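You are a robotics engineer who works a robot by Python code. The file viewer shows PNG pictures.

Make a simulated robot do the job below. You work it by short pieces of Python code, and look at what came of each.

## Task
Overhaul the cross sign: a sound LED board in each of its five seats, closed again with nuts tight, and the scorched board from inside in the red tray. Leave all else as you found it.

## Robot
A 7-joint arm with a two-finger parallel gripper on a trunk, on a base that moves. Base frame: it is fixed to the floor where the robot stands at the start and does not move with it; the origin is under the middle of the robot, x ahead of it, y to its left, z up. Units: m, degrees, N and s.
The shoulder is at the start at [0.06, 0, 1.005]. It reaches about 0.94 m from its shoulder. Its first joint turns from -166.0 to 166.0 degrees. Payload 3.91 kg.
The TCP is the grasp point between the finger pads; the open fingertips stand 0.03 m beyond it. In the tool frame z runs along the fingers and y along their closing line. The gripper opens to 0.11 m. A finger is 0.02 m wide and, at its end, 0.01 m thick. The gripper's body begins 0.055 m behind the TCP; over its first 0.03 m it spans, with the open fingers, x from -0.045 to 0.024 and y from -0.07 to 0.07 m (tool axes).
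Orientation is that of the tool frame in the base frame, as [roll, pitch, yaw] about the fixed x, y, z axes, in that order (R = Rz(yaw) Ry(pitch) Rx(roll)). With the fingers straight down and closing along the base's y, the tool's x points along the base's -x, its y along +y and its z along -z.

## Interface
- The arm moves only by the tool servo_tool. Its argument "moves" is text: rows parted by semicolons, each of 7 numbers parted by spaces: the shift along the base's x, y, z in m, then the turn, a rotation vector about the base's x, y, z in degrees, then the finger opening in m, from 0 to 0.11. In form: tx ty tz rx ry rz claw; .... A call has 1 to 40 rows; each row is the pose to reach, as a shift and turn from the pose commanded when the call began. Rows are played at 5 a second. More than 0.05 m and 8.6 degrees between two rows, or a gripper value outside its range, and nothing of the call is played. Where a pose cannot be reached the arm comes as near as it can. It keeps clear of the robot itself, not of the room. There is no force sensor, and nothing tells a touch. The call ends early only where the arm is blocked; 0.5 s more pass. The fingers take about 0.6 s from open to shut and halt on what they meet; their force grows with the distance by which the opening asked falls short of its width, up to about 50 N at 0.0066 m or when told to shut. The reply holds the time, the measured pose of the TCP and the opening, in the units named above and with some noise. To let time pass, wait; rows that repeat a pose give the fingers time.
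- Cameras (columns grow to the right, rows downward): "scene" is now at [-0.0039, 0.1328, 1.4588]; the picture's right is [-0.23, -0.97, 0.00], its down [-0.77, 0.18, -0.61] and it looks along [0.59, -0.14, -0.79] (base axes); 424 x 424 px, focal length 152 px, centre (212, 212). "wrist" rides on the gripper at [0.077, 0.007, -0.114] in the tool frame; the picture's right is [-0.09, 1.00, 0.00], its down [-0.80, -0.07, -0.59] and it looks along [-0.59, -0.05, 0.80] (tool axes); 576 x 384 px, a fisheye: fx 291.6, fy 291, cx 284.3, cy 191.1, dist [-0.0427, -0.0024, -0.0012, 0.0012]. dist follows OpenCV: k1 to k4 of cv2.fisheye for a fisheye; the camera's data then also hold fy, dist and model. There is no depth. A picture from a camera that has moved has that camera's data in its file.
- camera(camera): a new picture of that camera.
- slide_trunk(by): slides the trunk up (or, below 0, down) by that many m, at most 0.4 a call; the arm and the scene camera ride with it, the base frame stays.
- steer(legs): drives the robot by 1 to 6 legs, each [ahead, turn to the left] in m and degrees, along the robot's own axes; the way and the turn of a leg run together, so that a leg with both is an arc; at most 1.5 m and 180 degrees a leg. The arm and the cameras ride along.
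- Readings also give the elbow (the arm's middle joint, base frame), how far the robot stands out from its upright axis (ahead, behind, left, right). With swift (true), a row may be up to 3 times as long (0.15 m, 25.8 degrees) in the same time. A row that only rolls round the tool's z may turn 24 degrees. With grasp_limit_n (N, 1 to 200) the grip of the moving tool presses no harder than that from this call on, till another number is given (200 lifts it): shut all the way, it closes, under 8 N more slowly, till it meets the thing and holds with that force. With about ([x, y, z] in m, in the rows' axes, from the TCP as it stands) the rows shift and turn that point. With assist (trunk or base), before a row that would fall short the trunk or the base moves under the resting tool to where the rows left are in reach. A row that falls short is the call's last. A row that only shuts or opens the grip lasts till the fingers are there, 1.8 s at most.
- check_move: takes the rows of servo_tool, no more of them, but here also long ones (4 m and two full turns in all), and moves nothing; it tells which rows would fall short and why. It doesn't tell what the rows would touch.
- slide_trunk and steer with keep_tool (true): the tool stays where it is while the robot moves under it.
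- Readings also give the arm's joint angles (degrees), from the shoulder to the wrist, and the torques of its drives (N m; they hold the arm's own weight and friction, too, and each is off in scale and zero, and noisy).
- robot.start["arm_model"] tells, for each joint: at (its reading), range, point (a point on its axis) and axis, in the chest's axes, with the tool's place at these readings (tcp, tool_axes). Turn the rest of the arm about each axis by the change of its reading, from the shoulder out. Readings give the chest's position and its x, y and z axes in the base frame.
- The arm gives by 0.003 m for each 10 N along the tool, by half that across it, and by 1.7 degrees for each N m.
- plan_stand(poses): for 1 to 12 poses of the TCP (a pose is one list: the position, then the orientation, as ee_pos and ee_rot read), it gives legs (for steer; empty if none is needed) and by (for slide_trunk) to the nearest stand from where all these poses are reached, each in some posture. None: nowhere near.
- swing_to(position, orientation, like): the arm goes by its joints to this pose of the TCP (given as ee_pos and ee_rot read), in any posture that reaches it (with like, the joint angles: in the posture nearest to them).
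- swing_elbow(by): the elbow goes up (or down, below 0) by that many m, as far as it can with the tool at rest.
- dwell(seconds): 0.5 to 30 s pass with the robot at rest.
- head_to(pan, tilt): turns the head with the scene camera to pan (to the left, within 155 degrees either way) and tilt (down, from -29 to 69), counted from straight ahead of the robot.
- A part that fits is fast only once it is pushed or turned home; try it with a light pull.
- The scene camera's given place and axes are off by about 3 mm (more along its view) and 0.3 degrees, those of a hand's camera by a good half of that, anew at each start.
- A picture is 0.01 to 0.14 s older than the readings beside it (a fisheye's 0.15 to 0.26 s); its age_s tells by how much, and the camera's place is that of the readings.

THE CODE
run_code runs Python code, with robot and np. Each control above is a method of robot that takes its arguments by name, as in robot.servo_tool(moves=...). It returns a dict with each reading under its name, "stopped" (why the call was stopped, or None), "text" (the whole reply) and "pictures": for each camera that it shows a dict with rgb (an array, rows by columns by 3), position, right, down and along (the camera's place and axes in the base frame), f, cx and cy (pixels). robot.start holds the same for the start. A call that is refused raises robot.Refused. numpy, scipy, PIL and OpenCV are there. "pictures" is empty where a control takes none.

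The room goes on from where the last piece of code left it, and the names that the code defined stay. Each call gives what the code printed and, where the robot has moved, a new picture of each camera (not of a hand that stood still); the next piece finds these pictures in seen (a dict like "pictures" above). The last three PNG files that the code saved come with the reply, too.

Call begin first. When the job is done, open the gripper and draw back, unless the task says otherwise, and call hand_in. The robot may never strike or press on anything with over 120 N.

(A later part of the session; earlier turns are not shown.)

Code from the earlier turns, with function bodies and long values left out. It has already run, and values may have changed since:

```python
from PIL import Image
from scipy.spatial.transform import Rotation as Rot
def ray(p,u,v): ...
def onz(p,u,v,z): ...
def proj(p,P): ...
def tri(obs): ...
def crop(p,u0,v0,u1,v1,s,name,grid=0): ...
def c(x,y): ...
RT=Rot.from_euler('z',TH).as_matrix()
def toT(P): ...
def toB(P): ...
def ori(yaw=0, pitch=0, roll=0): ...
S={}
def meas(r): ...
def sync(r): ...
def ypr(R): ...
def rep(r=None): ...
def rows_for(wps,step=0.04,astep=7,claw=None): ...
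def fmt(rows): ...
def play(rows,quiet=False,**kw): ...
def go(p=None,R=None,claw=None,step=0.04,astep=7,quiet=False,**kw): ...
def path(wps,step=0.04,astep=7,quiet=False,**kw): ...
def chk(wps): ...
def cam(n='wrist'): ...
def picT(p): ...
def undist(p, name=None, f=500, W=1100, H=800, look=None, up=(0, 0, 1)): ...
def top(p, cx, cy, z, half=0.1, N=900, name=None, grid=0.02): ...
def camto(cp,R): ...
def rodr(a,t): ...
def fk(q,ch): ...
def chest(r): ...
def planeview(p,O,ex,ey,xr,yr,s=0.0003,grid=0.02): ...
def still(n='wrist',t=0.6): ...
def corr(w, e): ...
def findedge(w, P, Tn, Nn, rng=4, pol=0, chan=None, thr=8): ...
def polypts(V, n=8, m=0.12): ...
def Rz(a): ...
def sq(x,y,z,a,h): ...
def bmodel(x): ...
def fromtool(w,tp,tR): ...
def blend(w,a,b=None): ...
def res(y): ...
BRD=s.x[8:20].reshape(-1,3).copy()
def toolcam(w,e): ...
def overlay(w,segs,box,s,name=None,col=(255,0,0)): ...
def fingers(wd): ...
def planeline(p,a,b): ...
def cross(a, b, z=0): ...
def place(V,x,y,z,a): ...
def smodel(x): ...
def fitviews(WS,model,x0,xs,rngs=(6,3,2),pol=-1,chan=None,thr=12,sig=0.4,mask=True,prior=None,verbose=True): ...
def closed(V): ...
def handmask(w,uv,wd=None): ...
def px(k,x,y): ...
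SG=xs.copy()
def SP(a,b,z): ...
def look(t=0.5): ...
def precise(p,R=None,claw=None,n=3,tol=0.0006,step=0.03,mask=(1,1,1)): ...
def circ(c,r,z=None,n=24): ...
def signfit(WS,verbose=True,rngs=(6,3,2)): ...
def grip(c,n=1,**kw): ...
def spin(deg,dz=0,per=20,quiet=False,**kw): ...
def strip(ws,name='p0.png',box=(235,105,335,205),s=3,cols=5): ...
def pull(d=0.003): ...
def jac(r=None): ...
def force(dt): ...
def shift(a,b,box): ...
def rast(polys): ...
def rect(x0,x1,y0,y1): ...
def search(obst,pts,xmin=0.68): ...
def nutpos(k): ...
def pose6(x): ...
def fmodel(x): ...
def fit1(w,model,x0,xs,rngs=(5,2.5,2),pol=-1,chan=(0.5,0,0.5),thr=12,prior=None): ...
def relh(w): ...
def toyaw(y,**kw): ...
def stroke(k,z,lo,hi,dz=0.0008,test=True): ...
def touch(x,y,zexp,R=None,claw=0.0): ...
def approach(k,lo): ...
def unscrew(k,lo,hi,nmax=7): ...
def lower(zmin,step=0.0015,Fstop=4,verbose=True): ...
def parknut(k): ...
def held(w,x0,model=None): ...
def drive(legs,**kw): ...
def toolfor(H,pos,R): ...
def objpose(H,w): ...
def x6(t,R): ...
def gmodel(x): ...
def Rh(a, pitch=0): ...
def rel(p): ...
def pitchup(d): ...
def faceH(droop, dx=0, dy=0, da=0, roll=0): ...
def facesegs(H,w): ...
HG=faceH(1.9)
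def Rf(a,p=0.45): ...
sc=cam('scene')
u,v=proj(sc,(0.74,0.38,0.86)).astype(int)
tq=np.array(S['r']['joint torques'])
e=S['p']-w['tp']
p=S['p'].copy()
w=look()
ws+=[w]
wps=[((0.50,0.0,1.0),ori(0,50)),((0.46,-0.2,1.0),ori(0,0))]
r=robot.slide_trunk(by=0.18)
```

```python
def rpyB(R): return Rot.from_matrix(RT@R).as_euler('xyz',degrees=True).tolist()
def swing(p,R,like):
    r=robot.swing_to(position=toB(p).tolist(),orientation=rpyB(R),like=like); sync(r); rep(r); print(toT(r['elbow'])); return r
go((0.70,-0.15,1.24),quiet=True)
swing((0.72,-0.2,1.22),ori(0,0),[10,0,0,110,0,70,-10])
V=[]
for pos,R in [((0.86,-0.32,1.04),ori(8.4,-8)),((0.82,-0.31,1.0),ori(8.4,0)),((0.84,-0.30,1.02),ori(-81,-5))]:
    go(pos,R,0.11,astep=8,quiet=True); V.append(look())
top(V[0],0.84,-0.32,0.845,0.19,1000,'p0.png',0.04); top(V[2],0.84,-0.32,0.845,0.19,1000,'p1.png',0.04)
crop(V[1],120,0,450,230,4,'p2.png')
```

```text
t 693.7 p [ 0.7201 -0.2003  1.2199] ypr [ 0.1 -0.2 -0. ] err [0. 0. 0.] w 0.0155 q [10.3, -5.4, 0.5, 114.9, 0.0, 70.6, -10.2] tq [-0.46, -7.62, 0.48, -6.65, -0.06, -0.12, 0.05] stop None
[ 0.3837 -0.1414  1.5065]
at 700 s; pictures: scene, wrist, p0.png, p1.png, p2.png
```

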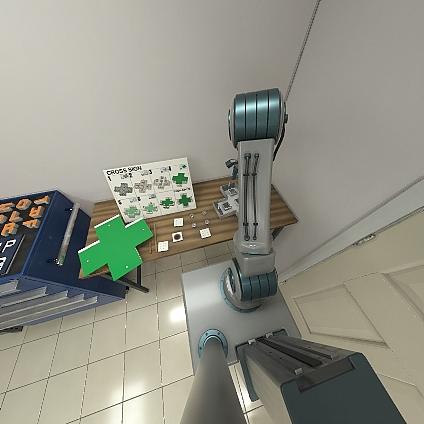

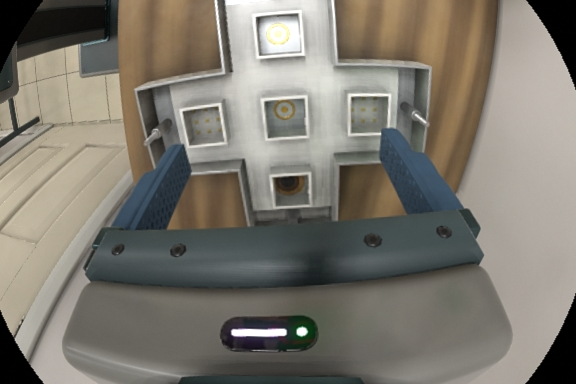

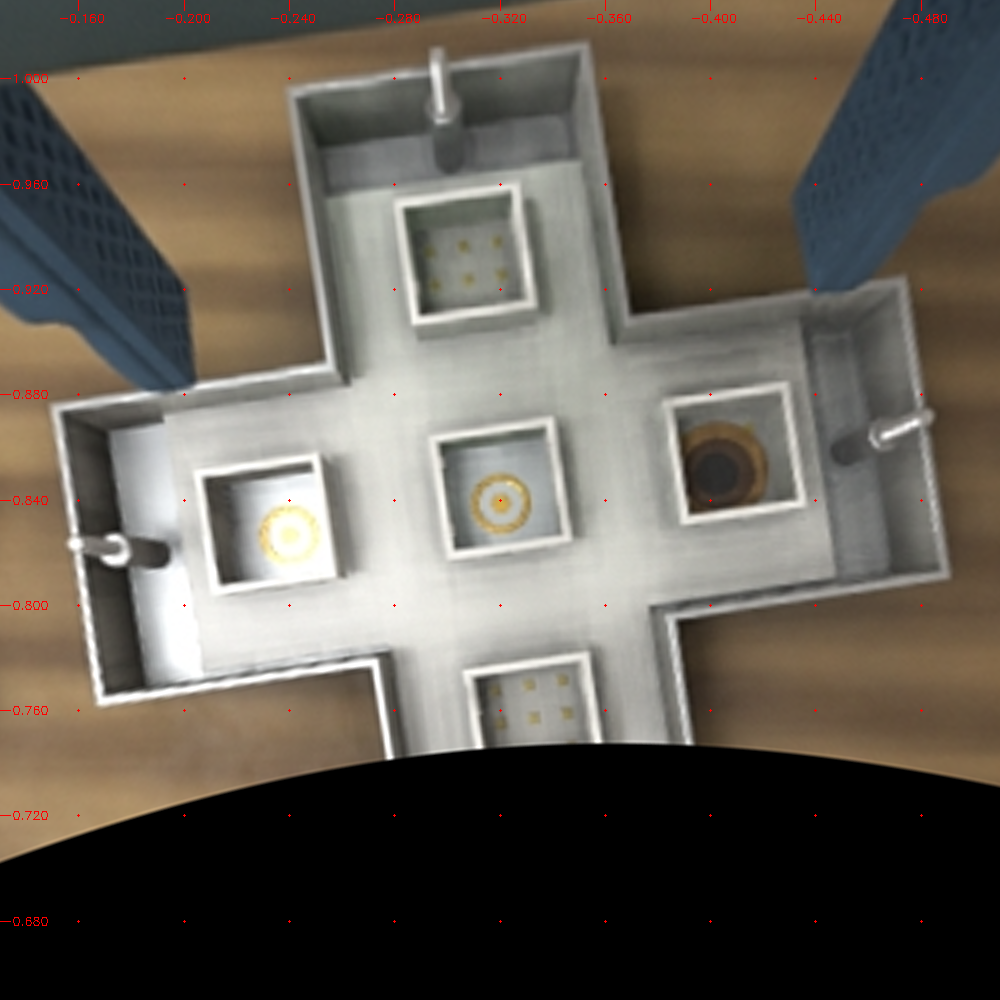

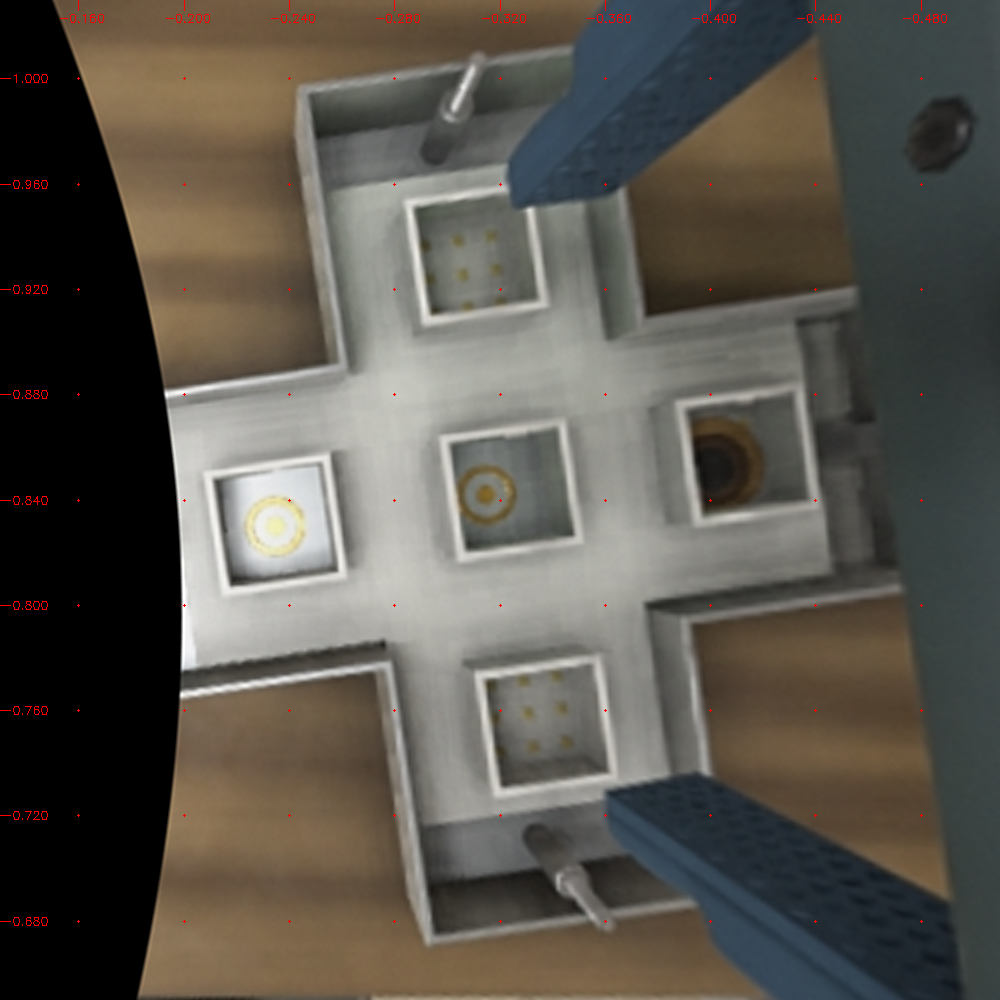

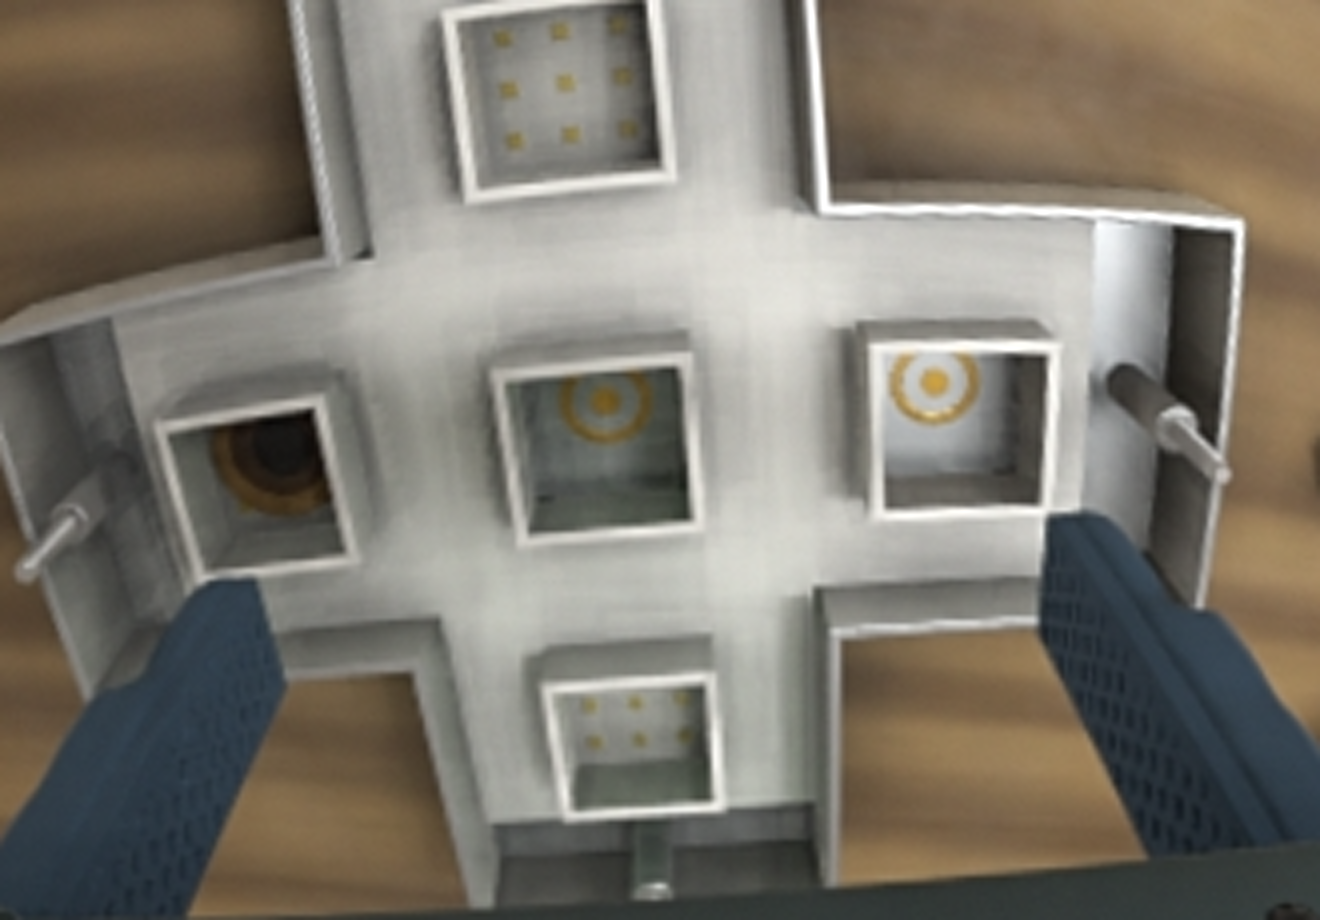

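```python
def ringm(Vo,Vi,n=6):
    o=polypts(Vo,n);i=polypts(Vi,n); return np.vstack([o[0],i[0]]),np.vstack([o[1],i[1]]),np.vstack([o[2],-i[2]])
def cat(L): return tuple(np.vstack([l[i] for l in L]) for i in range(3))
def hmodel(x): return ringm(place(cross(x[4],x[5]),*x[:4]),place(cross(x[4]-x[6],x[5]-x[6]),*x[:4]))
xH,V2=fitviews(V,hmodel,[SG[0],SG[1],0.862,SG[3],0.156,0.0555,0.0025],[.001,.001,.001,1,.001,.001,.001],rngs=(3,2,1.5),chan=(0.2,0.3,0.5),thr=10)
SEATS={'centre':(0,0),'near':(-1,0),'far':(1,0),'left':(0,1),'right':(0,-1)}
def cmodel(x):
    L=[]
    for a,b in SEATS.values():
        c_=place(np.array([[a*x[4],b*x[4],0]]),*x[:4])[0]; L.append(ringm(sq(*c_,x[3],x[5]),sq(*c_,x[3],x[5]-x[6]),4))
    return cat(L)
xC,V3=fitviews(V,cmodel,[SG[0],SG[1],0.855,SG[3],0.087,0.023,0.0025],[.001,.001,.001,1,.001,.001,.001],rngs=(3,2,1.5),chan=(0.2,0.3,0.5),thr=10)
def hsegs(x): return [closed(place(cross(x[4],x[5]),*x[:4]))]
def csegs(x): return [closed(sq(*place(np.array([[a*x[4],b*x[4],0]]),*x[:4])[0],x[3],x[5])) for a,b in SEATS.values()]
sg=hsegs(xH)+csegs(xC)+[closed(place(cross(0.1215,0.051),xC[0],xC[1],0.84,xC[3]))]+[circ(place(np.array([[a*.1405,b*.1405,0]]),xH[0],xH[1],0.89,xH[3])[0],.0025) for a,b in list(SEATS.values())[1:]]
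Image.fromarray(np.vstack([overlay(v,sg,(110,0,460,230),4) for v in V2[1:]])).save('p0.png')
```

```text
n [92, 74, 70] rms 0.67 x [ 0.8418 -0.3206  0.8596  8.4811  0.1565  0.0555  0.0029]
n [142, 145, 152] rms 0.52 x [ 0.8433 -0.3204  0.8571  8.473   0.0869  0.0232  0.0032]
at 700 s; pictures: p0.png
```

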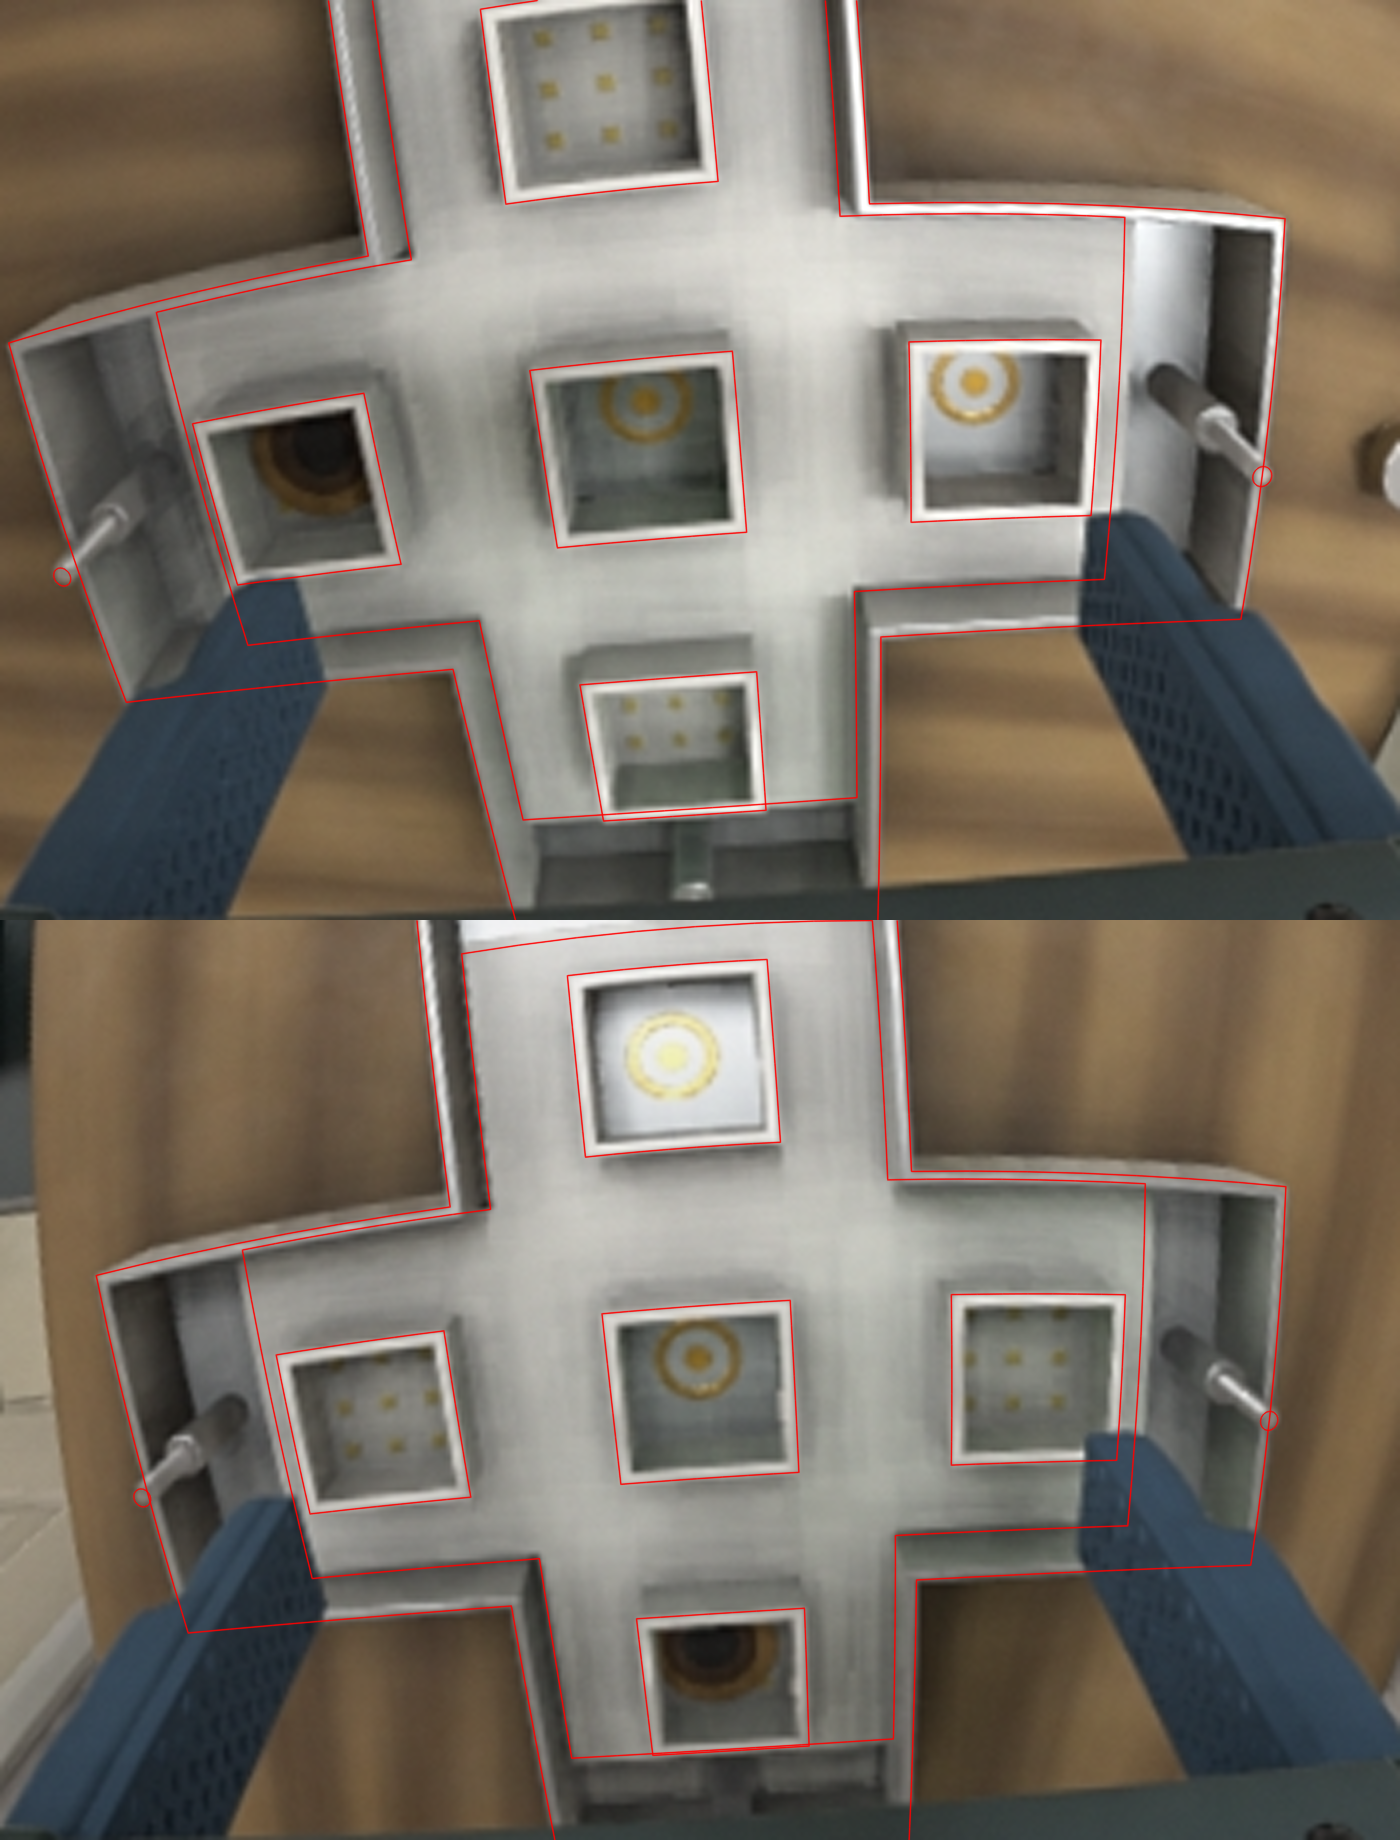

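```python
SG[0],SG[1],SG[3]=0.8422,-0.3206,8.47
S['yaw']=-81
go((xC[0],xC[1],0.95),ori(xC[3],0),0.062,astep=8,quiet=True)
w=precise((xC[0],xC[1],0.895),ori(xC[3],0),n=1)
def cm6(x):
    t,R=pose6(x); return CP@R.T+t,CT@R.T,CN@R.T
CP,CT,CN=cmodel(np.r_[0,0,0,0,xC[4:]])
def cfit(w,x0,pr=0.3):
    x,n,e=fit1(w,cm6,x0,[.001,.001,.001,1,1,1],rngs=(3,2,1.5),chan=(0.2,0.3,0.5),thr=10,prior=lambda x:x[4:]/pr)
    t,R=pose6(x); print('refl',x,'n',n,'rms %.2f'%e,'in tool',w['tR'].T@(t-w['tp'])); return x
xr=cfit(w,np.r_[xC[:4],0,0])
go(S['p']+[xr[0]-w['tp'][0],xr[1]-w['tp'][1],-0.02],step=0.005,quiet=True); w=look(); xr=cfit(w,xr); print(w['tp'])
grip(0.0,2); w=look(); tq=np.array(S['r']['joint torques']); xr=cfit(w,xr); wr0=w
for d in(0.004,0.008):
    go(S['p']+[0,0,d],step=0.002,quiet=True); w=look(); xr[2]+=d; xr=cfit(w,xr,3); print(w['tp'],force(np.array(S['r']['joint torques'])-tq).round(1))
```

```text
at [ 0.8436 -0.3217  0.8948] err [ 0.4 -1.4 -0.2] ypr [8.3 0.3 0.2] q [21.8, 42.3, 0.7, 106.9, -0.4, 30.8, -29.5] w 0.0616
refl [ 0.8432 -0.3213  0.8586  8.5577  0.0288  0.0303] n 96 rms 0.25 in tool [0.0005 0.0004 0.0362]
refl [ 0.8425 -0.3211  0.8588  8.5105  0.0475  0.0397] n 96 rms 0.22 in tool [ 0.0001 -0.0007  0.0149]
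[ 0.8424 -0.3204  0.8737]
t 708.1 p [ 0.843  -0.3209  0.8732] ypr [8.3 0.3 0.2] err [-0.3 -0.3  0. ] w 0.0451 q [21.7, 44.8, 0.7, 106.7, -0.4, 28.5, -29.4] tq [-1.09, -19.3, 0.02, -3.77, -0.2, -0.13, 0.08] stop None
refl [ 0.8425 -0.3205  0.8587  8.4908  0.0222  0.0479] n 90 rms 0.18 in tool [ 0.0001 -0.      0.015 ]
refl [ 0.8435 -0.3198  0.8622  8.4313 -0.0224 -0.021 ] n 90 rms 0.19 in tool [ 0.0001 -0.      0.015 ]
[ 0.8435 -0.3198  0.8773] [0.2 0.1 0.8]
refl [ 0.8436 -0.3202  0.8705  8.5142 -0.0177  0.0285] n 90 rms 0.21 in tool [ 0.0001 -0.      0.0151]
[ 0.8436 -0.3202  0.8855] [0.6 0.1 1.3]
at 712 s; pictures: scene, wrist
```

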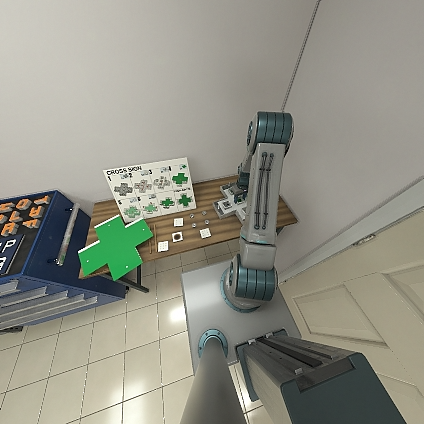

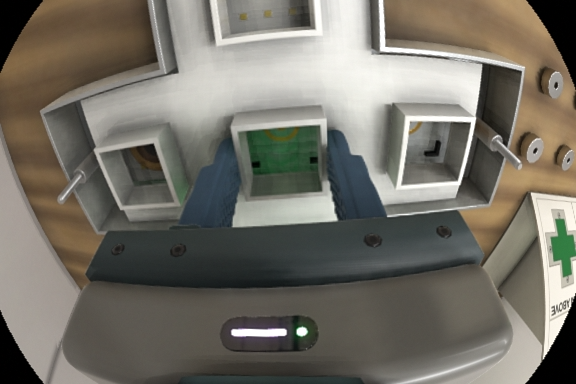

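```python
t,R=pose6(xr); HR=(w['tR'].T@(t-w['tp']),w['tR'].T@R)
go(S['p']+[0,0,0.03],step=0.004,quiet=True); go([*S['p'][:2],0.98],step=0.015,quiet=True)
path([((0.77,-0.2,0.98),ori(10,0)),((0.765,0.1,0.98),ori(15,0))],step=0.02)
path([((0.757,0.386,0.98),ori(22,0)),((0.757,0.386,0.925),)],step=0.02)
w=look(); xr=cfit(w,x6(*objpose(HR,w)),3)
robot.head_to(pan=30,tilt=55); sc=cam('scene')
u,v=proj(sc,(0.757,0.386,0.88)).astype(int); crop(sc,u-45,v-40,u+45,v+40,10,'p1.png')
```

```text
t 720.2 p [0.7657 0.1009 0.9808] ypr [15.   0.2 -0.1] err [0.7 0.9 0.8] w 0.0451 q [-27.7, 28.1, 5.7, 115.0, -4.8, 36.9, 21.3] tq [-0.37, -17.16, 0.96, -4.7, -0.05, -0.12, -0.02] stop None
t 724.2 p [0.7583 0.3852 0.925 ] ypr [21.9  0.1  0.2] err [ 1.3 -0.8  0. ] w 0.0451 q [-50.9, 56.9, 7.1, 68.6, -7.3, 54.8, 36.8] tq [-0.72, -25.3, 1.13, -6.12, -0.12, -0.09, 0.05] stop None
refl [ 0.7585  0.3859  0.9099 22.027  -0.17    0.1464] n 82 rms 0.28 in tool [ 0.0001 -0.      0.0152]
at 726 s; pictures: scene, wrist, p1.png
```

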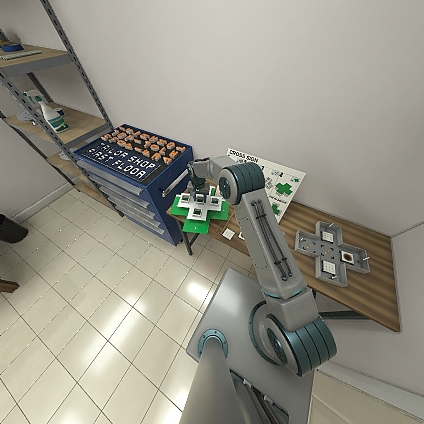

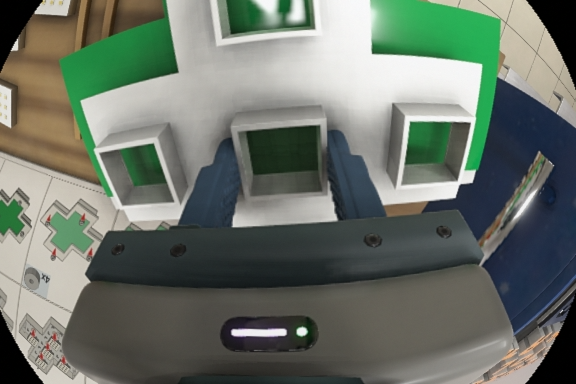

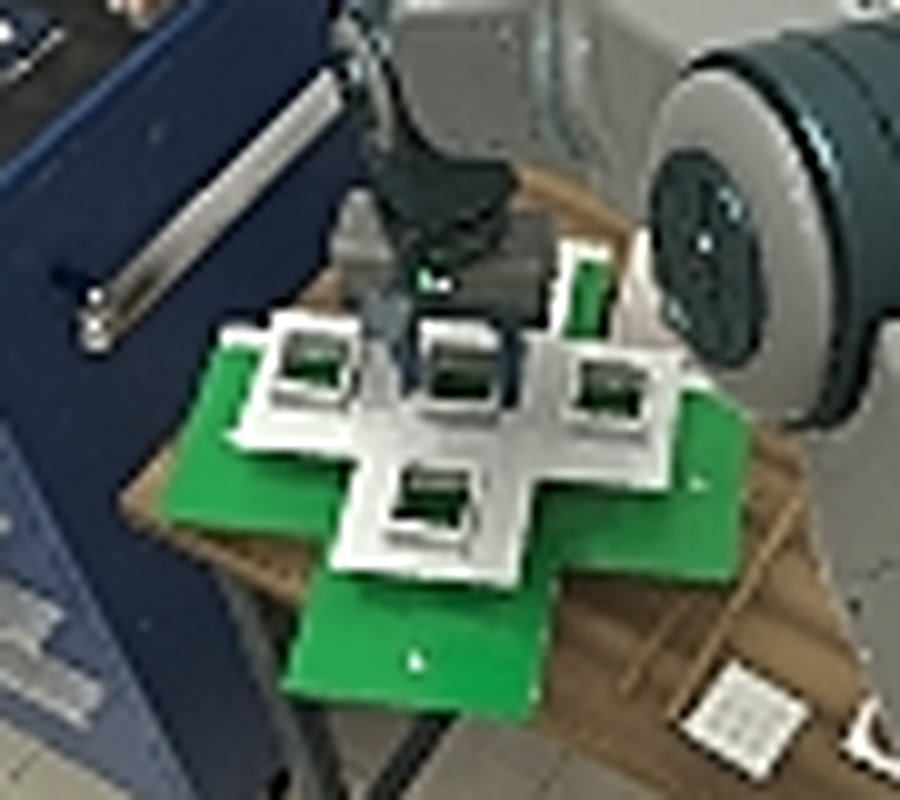

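```python
go(S['p']-[0,0,0.016],step=0.004,quiet=True)
w=lower(0.882,0.0025,2.5); ZRP=w['tp'].copy(); xr=cfit(w,x6(*objpose(HR,w)),3)
go(S['p']+[0,0,0.001],quiet=True)
grip(0.062,2,quiet=True); w=look(); xRP=cfit(w,xr,3)
go(S['p']+[0,0,0.09],step=0.015,quiet=True)
path([((0.75,0.1,1.02),ori(10,0)),((0.8,-0.25,1.02),ori(8,0),0.11)],quiet=True)
V=[]
for pos,R in [((0.87,-0.32,1.02),ori(8.4,-10)),((0.82,-0.31,0.97),ori(8.4,0)),((0.84,-0.32,1.0),ori(-81,-5)),((0.84,-0.32,1.0),ori(60,-5))]:
    go(pos,R,0.11,astep=8,quiet=True); V.append(look())
top(V[0],0.84,-0.32,0.826,0.17,1100,'p0.png',0.04); top(V[2],0.84,-0.32,0.826,0.17,1100,'p1.png',0.04)
crop(V[1],120,0,450,230,4,'p2.png')
```

```text
[(0.9065, 0.9064, -0.2), (0.904, 0.9047, 0.0), (0.9015, 0.9026, -0.6), (0.899, 0.8998, 0.0), (0.8965, 0.8975, 0.2), (0.894, 0.8947, -0.1), (0.8915, 0.8942, -3.3)]
refl [ 0.7569  0.3869  0.8791 22.023   0.0431 -0.0666] n 85 rms 0.27 in tool [ 0.0001 -0.      0.0152]
refl [ 0.7569  0.3872  0.8791 22.0362  0.046  -0.0797] n 95 rms 0.28 in tool [0.0003 0.0007 0.0149]
at 753 s; pictures: scene, wrist, p0.png, p1.png, p2.png
```

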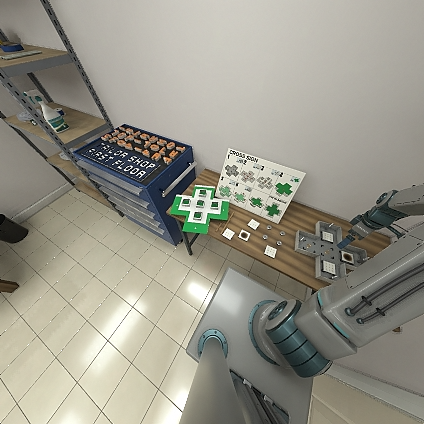

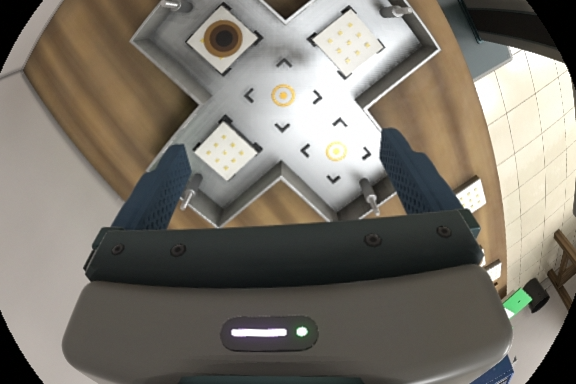

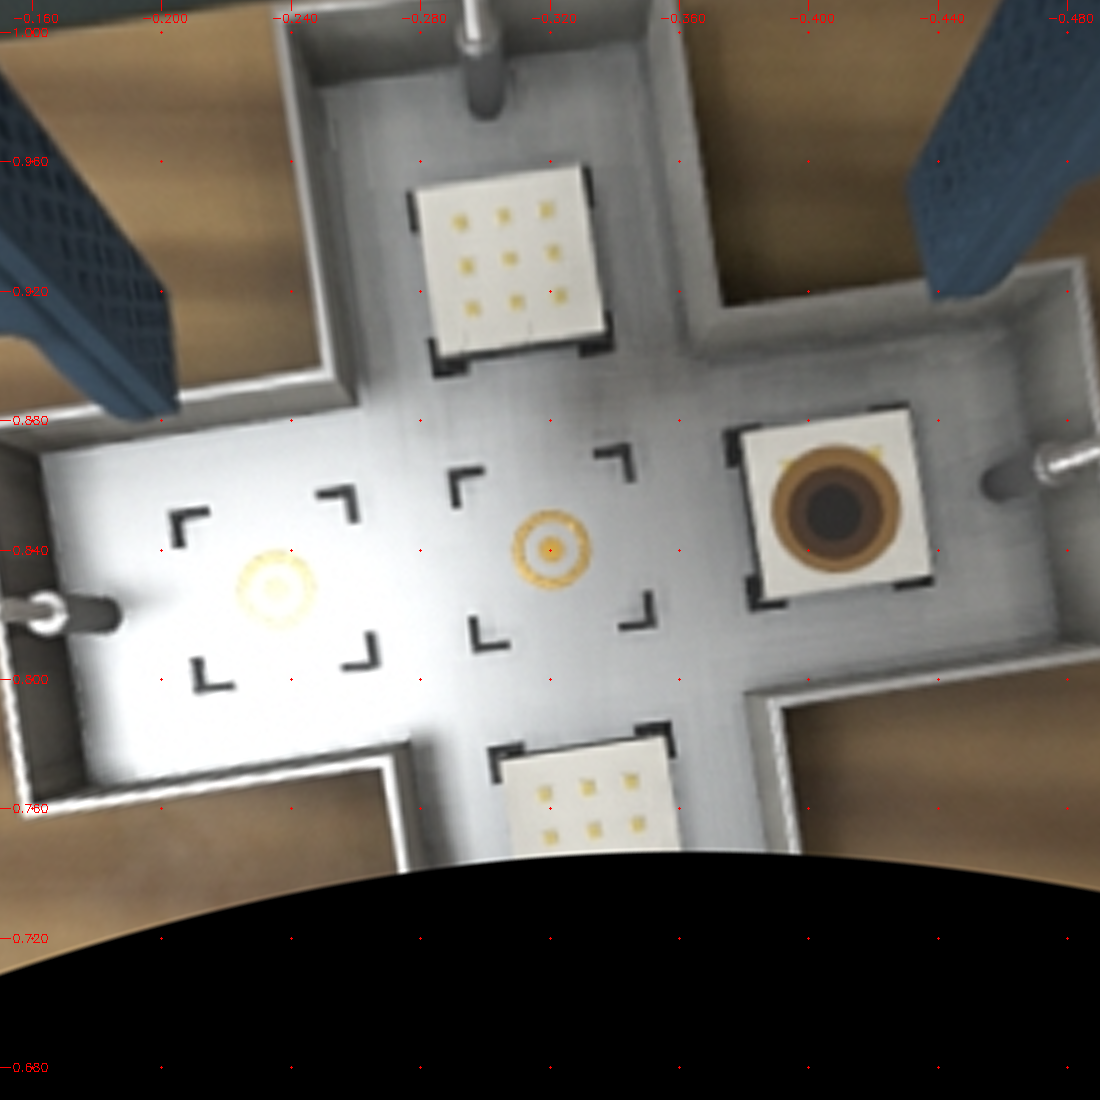

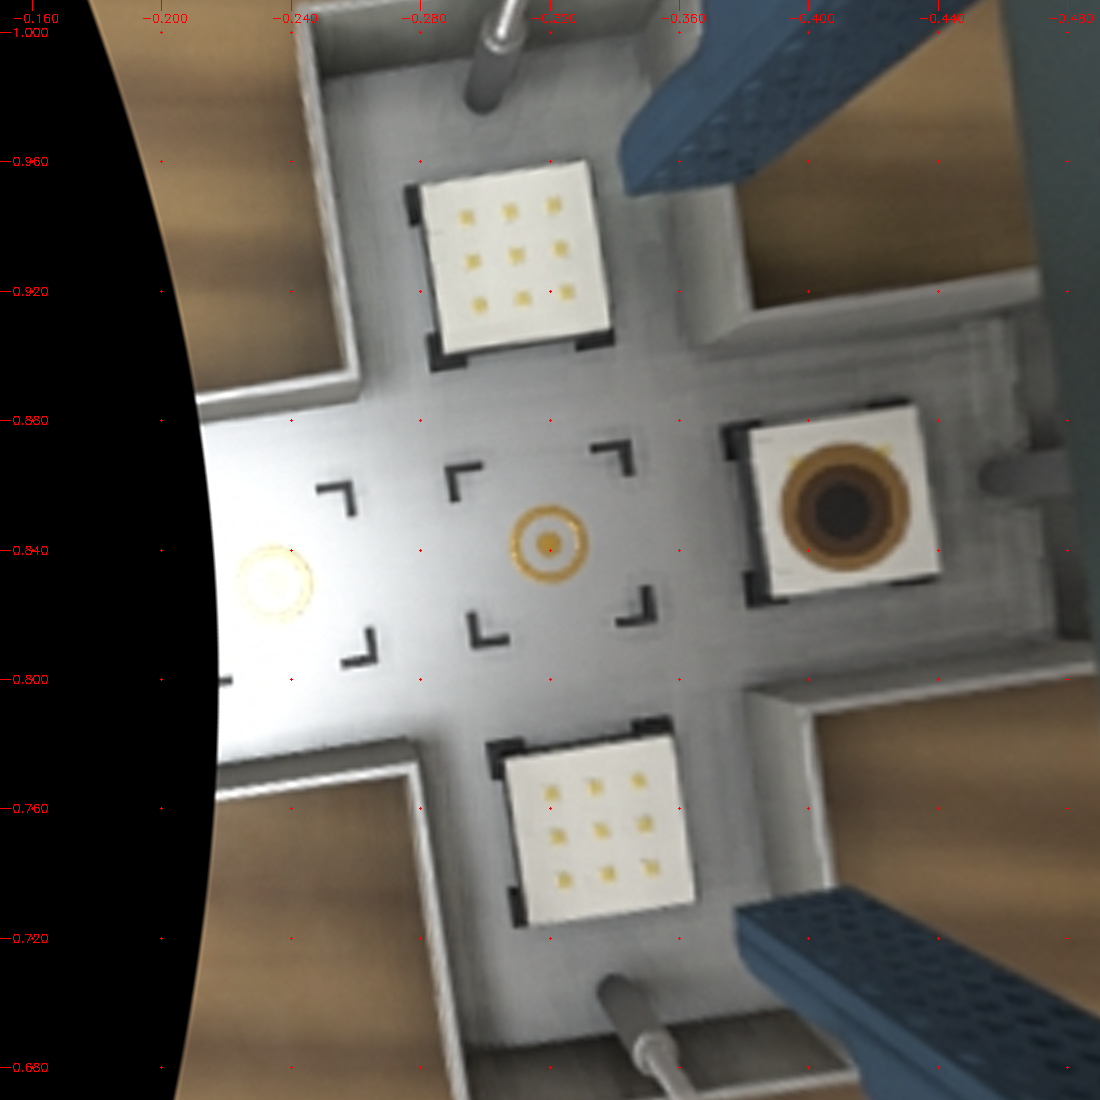

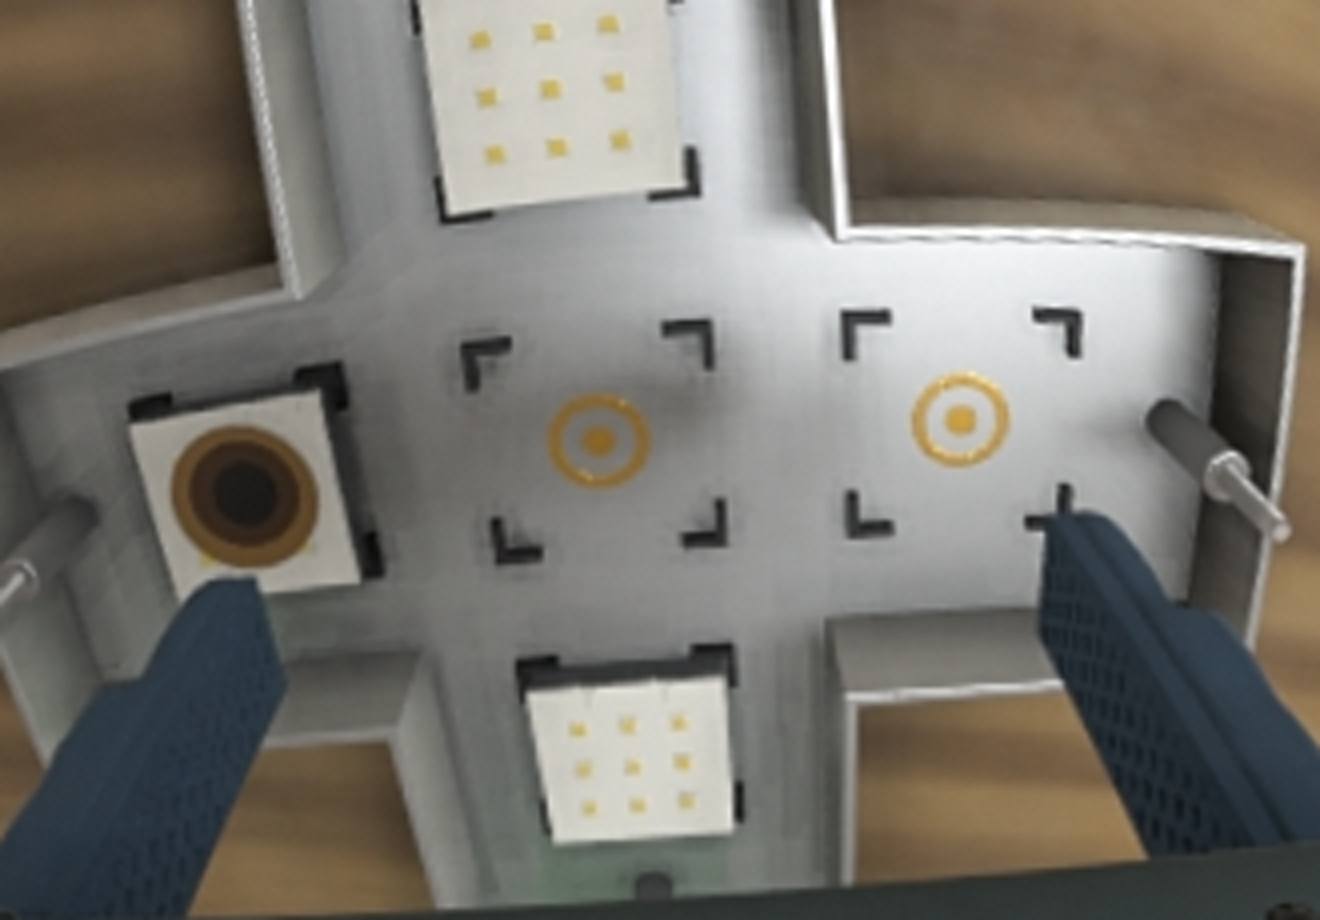

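```python
def inb(x): return cat([polypts(sq(*place(np.array([[a*x[4],b*x[4],0]]),*x[:4])[0],x[3],x[5]),6) for a,b in[(-1,0),(1,0),(0,-1)]])
xB,VB=fitviews(V,inb,[SG[0],SG[1],0.836,SG[3],0.087,0.025],[.001,.001,.001,1,.001,.001],rngs=(3,2,1.5),chan=(0.4,0.4,0.2),thr=12)
def brk(x,seats=((0,0),(0,1))):
    # inner edges of the corner brackets (darker outward)
    L=[]
    for a,b in seats:
        c_=place(np.array([[a*x[4],b*x[4],0]]),*x[:4])[0]
        for h,sg_ in((x[5],1),(x[6],-1)):
            Vv=sq(*c_,x[3],h);W=np.roll(Vv,-1,0);T=(W-Vv)/(2*h);M=(Vv+W)/2
            for f in(-.0225,-.02,.02,.0225): L.append((M+f*T,T,sg_*np.cross(T,[0,0,1.])))
    return cat(L)
xS,VS=fitviews(V,brk,[SG[0],SG[1],0.827,SG[3],0.087,0.0255,0.0285],[.001,.001,.001,1,.001,.001,.001],rngs=(2.5,1.5),chan=(0.4,0.4,0.2),thr=12)
xH2,_=fitviews(V,hmodel,xH,[.001,.001,.001,1,.001,.001,.001],rngs=(3,2,1.5),chan=(0.2,0.3,0.5),thr=10)
```

```text
n [59, 56, 72, 64] rms 0.51 x [ 0.8411 -0.3205  0.8357  8.3902  0.0865  0.0252]
n [64, 56, 48, 64] rms 0.67 x [ 0.8412 -0.3206  0.8254  8.3803  0.0866  0.0256  0.0289]
n [79, 67, 76, 62] rms 0.8 x [ 0.8412 -0.3204  0.8599  8.4212  0.1563  0.0555  0.003 ]
at 753 s; pictures: none, as the robot has not moved
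```

```python
SG[0],SG[1],SG[3]=0.8412,-0.3205,8.39
def seat(k,z=0): a,b=SEATS[k]; return SP(a*.0866,b*.0866,z)
BP,BT,BN=polypts(sq(0,0,0,0,0.0252),10,0.1)
def bm6(x):
    t,R=pose6(x); return BP@R.T+t,BT@R.T,BN@R.T
def bfit(w,x0,zs=0.0005,rngs=(5,2.5,1.5),chan=(0.3,0.3,0.4),say=True):
    z0=x0[2]
    x,n,e=fit1(w,bm6,x0,[.001,.001,.001,1,1,1],rngs=rngs,chan=chan,thr=12,prior=lambda x:np.r_[x[4:]/0.1,(x[2]-z0)/zs])
    if say: print('board',x[:4],'n',n,'rms %.2f'%e,'in tool',w['tR'].T@(x[:3]-w['tp']),'dyaw %.1f'%((x[3]-ypr(w['tR'])[0]+45)%90-45))
    return x
Y=SG[3]-90
go(seat('right',0.96),ori(Y,0),0.062,astep=8,quiet=True); S['yaw']=Y
w=precise(seat('right',0.895),ori(Y,0),n=1); xb=bfit(w,np.r_[seat('right',0.836),SG[3],0,0])
go(S['p']+[xb[0]-w['tp'][0],xb[1]-w['tp'][1],0.8585-w['tp'][2]],step=0.008,quiet=True); w=look(); xb=bfit(w,xb); print(w['tp']); wa=w
grip(0.0,2); w=look(); tq=np.array(S['r']['joint torques']); xb=bfit(w,xb); wb=w
def hfit(w,pr=0.3,say=True):
    def hm(x):
        t,R=pose6(x); return HP@R.T+t,HT@R.T,HN@R.T
    x,n,e=fit1(w,hm,np.r_[SG[:2],0.860,SG[3],0,0],[.001,.001,.001,1,1,1],rngs=(4,2,1.5),chan=(0.2,0.3,0.5),thr=10,prior=lambda x:x[4:]/pr)
    if say: print('housing',x,n,'rms %.2f'%e)
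    return x
HP,HT,HN=hmodel(np.r_[0,0,0,0,xH2[4:]])
hfit(w)
for d in(0.002,0.002):
    go(S['p']+[0,0,d],quiet=True); w=look(); print(w['tp'],force(np.array(S['r']['joint torques'])-tq).round(1)); hfit(w,2)
strip([wa,wb,w],box=(170,60,400,230),s=2.5,cols=3)
```

```text
at [ 0.8543 -0.4065  0.8956] err [ 0.5 -0.3  0.6] ypr [-81.7   0.2  -0.2] q [12.9, 49.1, -22.7, 96.5, 26.6, 39.9, 32.0] w 0.0623
board [ 0.854  -0.4058  0.8366  8.5257] n 40 rms 0.18 in tool [ 0.0009 -0.      0.0589] dyaw 0.2
board [ 0.8541 -0.4057  0.8372  8.5049] n 40 rms 0.19 in tool [-0.0002 -0.0005  0.0223] dyaw 0.2
[ 0.8547 -0.4054  0.8595]
t 762.4 p [ 0.8539 -0.405   0.8592] ypr [-81.6   0.2  -0.3] err [-0.6  0.3  0.5] w 0.0488 q [14.1, 52.9, -20.8, 95.9, 28.0, 36.5, 31.1] tq [-0.43, -21.21, -2.63, -4.22, -0.1, 0.0, 0.04] stop None
board [ 0.8542 -0.4058  0.8371  8.5176] n 22 rms 0.21 in tool [-0.0002 -0.0002  0.0224] dyaw 0.2
housing [ 0.8414 -0.3202  0.8615  8.4592 -0.1308 -0.1393] 32 rms 0.26
[ 0.8544 -0.4054  0.8595] [ 0.3 -0.1  5.3]
housing [ 0.8414 -0.3202  0.8613  8.4572 -0.2795 -0.1415] 32 rms 0.26
[ 0.8555 -0.4051  0.8626] [-0.2  0.   0.1]
housing [ 0.8421 -0.3197  0.8599  8.3773 -0.6437  0.1442] 32 rms 0.23
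at 765 s; pictures: scene, wrist, p0.png
```

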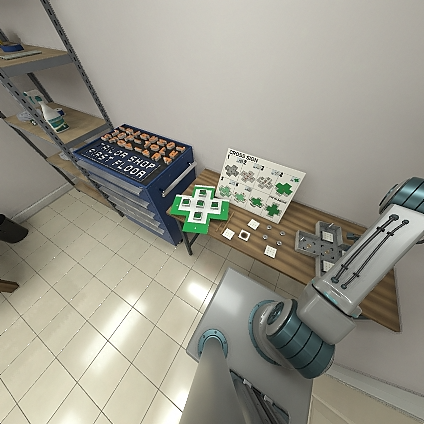

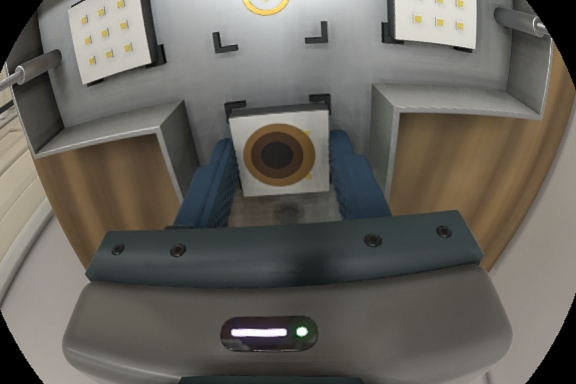

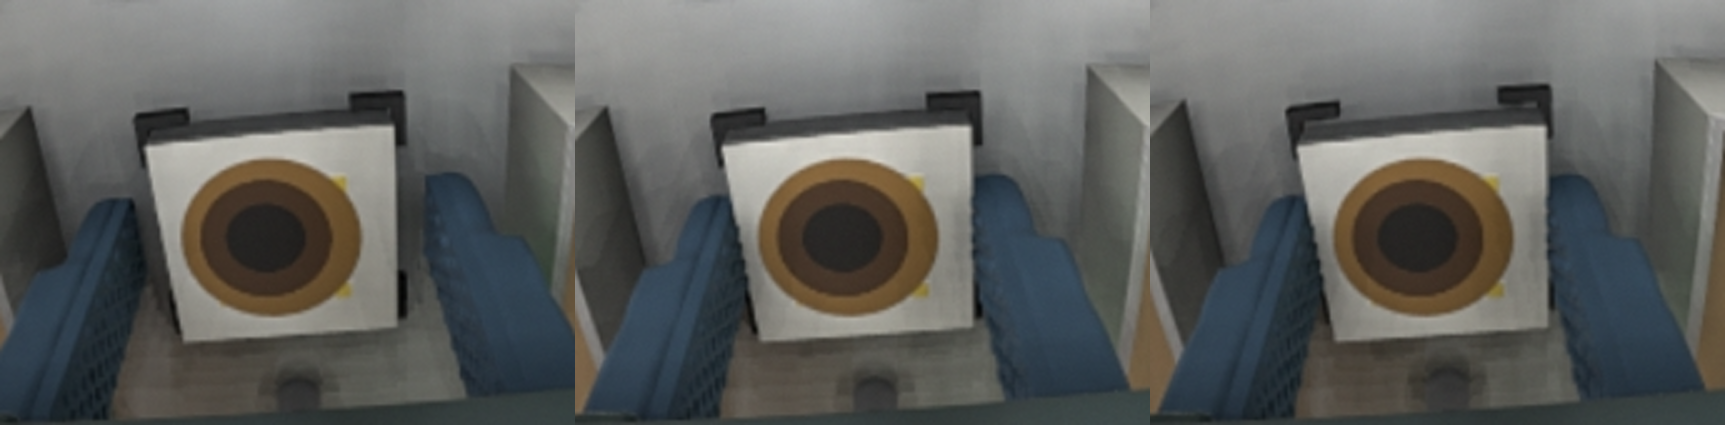

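```python
go(S['p']+[0,0,0.02],step=0.005,quiet=True); go([*S['p'][:2],0.96],step=0.02,quiet=True)
SCP=np.array([0.682,-0.185])
go((*SCP,0.96),ori(0,0),step=0.03,astep=8,quiet=True); S['yaw']=0
go((*SCP,0.860),step=0.02,quiet=True)
w=lower(0.848,0.002,2.5)
grip(0.065,2,quiet=True); go(S['p']+[0,0,0.06],step=0.02,quiet=True); w=look(); xsc=bfit(w,np.r_[SCP,0.831,0,0,0],zs=0.002)
b=BRD[0]
go((b[0],b[1],0.92),ori(b[2],0),quiet=True); w=look(); xb=bfit(w,np.r_[b[:2],0.831,b[2],0,0],zs=0.002)
```

```text
[(0.858, 0.8573, -0.4), (0.856, 0.856, -0.8), (0.854, 0.8548, -1.2), (0.852, 0.8542, -6.3)]
board [ 0.6825 -0.1855  0.832  -0.3103] n 40 rms 0.13 in tool [ 0.0007 -0.0008  0.0805] dyaw -0.0
board [ 0.6956 -0.0686  0.8319  1.8805] n 40 rms 0.13 in tool [-0.0008  0.      0.0875] dyaw 0.3
at 780 s; pictures: scene, wrist
```

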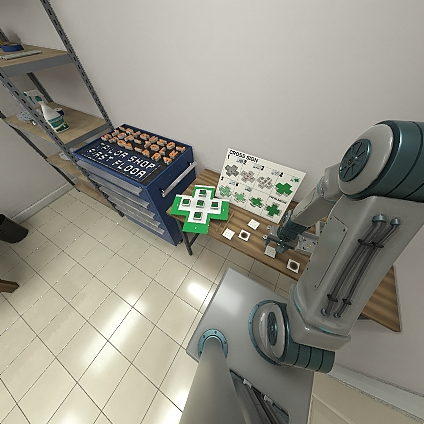

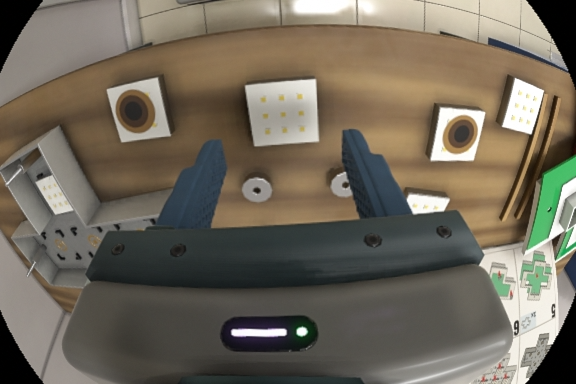

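```python
def pickboard(b,yaw,opening=0.064):
    go([*S['p'][:2],max(S['p'][2],0.93)],quiet=True)
    go((b[0],b[1],S['p'][2]),ori(yaw,0),opening,astep=8,quiet=True); S['yaw']=yaw
    go((b[0],b[1],0.885),quiet=True); w=look(); xb=bfit(w,np.r_[b[:2],0.832,b[2],0,0])
    dy=(xb[3]-ypr(w['tR'])[0]+45)%90-45
    go(S['p']+[xb[0]-w['tp'][0],xb[1]-w['tp'][1],0.8535-w['tp'][2]],Rz(dy)@S['R'],step=0.01,quiet=True); w=look(); xb=bfit(w,xb); print(w['tp'])
    grip(0.0,2,quiet=True); go(S['p']+[0,0,0.03],step=0.01,quiet=True); w1=look()
    xb[2]+=w1['tp'][2]-w['tp'][2]; xb=bfit(w1,xb,zs=0.001); print('width',w1['wd'])
    go([*S['p'][:2],0.96],quiet=True)
    t,R=pose6(xb); return (w1['tR'].T@(t-w1['tp']),w1['tR'].T@R),w1
def seaterr(w,HB,k):
    x=hfit(w,0.05); t,R=objpose(HB,w); a,b=SEATS[k]
    tgt=x[:3]+Rz(x[3])@[a*.0866,b*.0866,0]
    d=(tgt-t)[:2]; da=(x[3]-x6(t,R)[3]+45)%90-45
    print('board top z %.4f'%t[2],'to seat mm',(d*1000).round(1),'deg %.2f'%da); return d,da
def hover(HB,k,yaw,z=0.872):
    go(seat(k,0.96),ori(yaw,0),astep=8,step=0.03,quiet=True); S['yaw']=yaw
    go(seat(k,z),step=0.02,quiet=True)
    for i in range(4):
        w=look(); d,da=seaterr(w,HB,k)
        if np.abs(d).max()<0.0005 and abs(da)<0.4: break
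        go(S['p']+[0.8*d[0],0.8*d[1],0],Rz(0.8*da)@S['R'],quiet=True)
    return w
HB,w1=pickboard(xb[[0,1,3]],xb[3])
w=hover(HB,'right',SG[3]-90)
t,R=objpose(HB,w)
overlay(w,[closed(sq(*t,x6(t,R)[3],0.025)),closed(sq(*seat('right',0.827),SG[3],0.026))],(190,70,380,220),6,'p0.png')
```

```text
board [ 0.6978 -0.0681  0.8325  1.8984] n 40 rms 0.17 in tool [-0.0014 -0.0015  0.0536] dyaw 0.3
board [ 0.6967 -0.0681  0.8329  1.9672] n 40 rms 0.22 in tool [0.0006 0.0008 0.0207] dyaw -0.2
[ 0.6973 -0.0688  0.8537]
board [ 0.6966 -0.0703  0.8623  2.3963] n 19 rms 0.22 in tool [0.0011 0.     0.0199] dyaw 0.2
width 0.049
housing [ 0.8413 -0.3195  0.8615  8.4331 -0.0183 -0.0822] 37 rms 0.32
board top z 0.8518 to seat mm [-0.3 -1.9] deg -0.18
housing [ 0.8415 -0.3204  0.861   8.4255 -0.022  -0.0528] 37 rms 0.28
board top z 0.8522 to seat mm [0.2 0.1] deg 0.31
at 793 s; pictures: scene, wrist, p0.png
```

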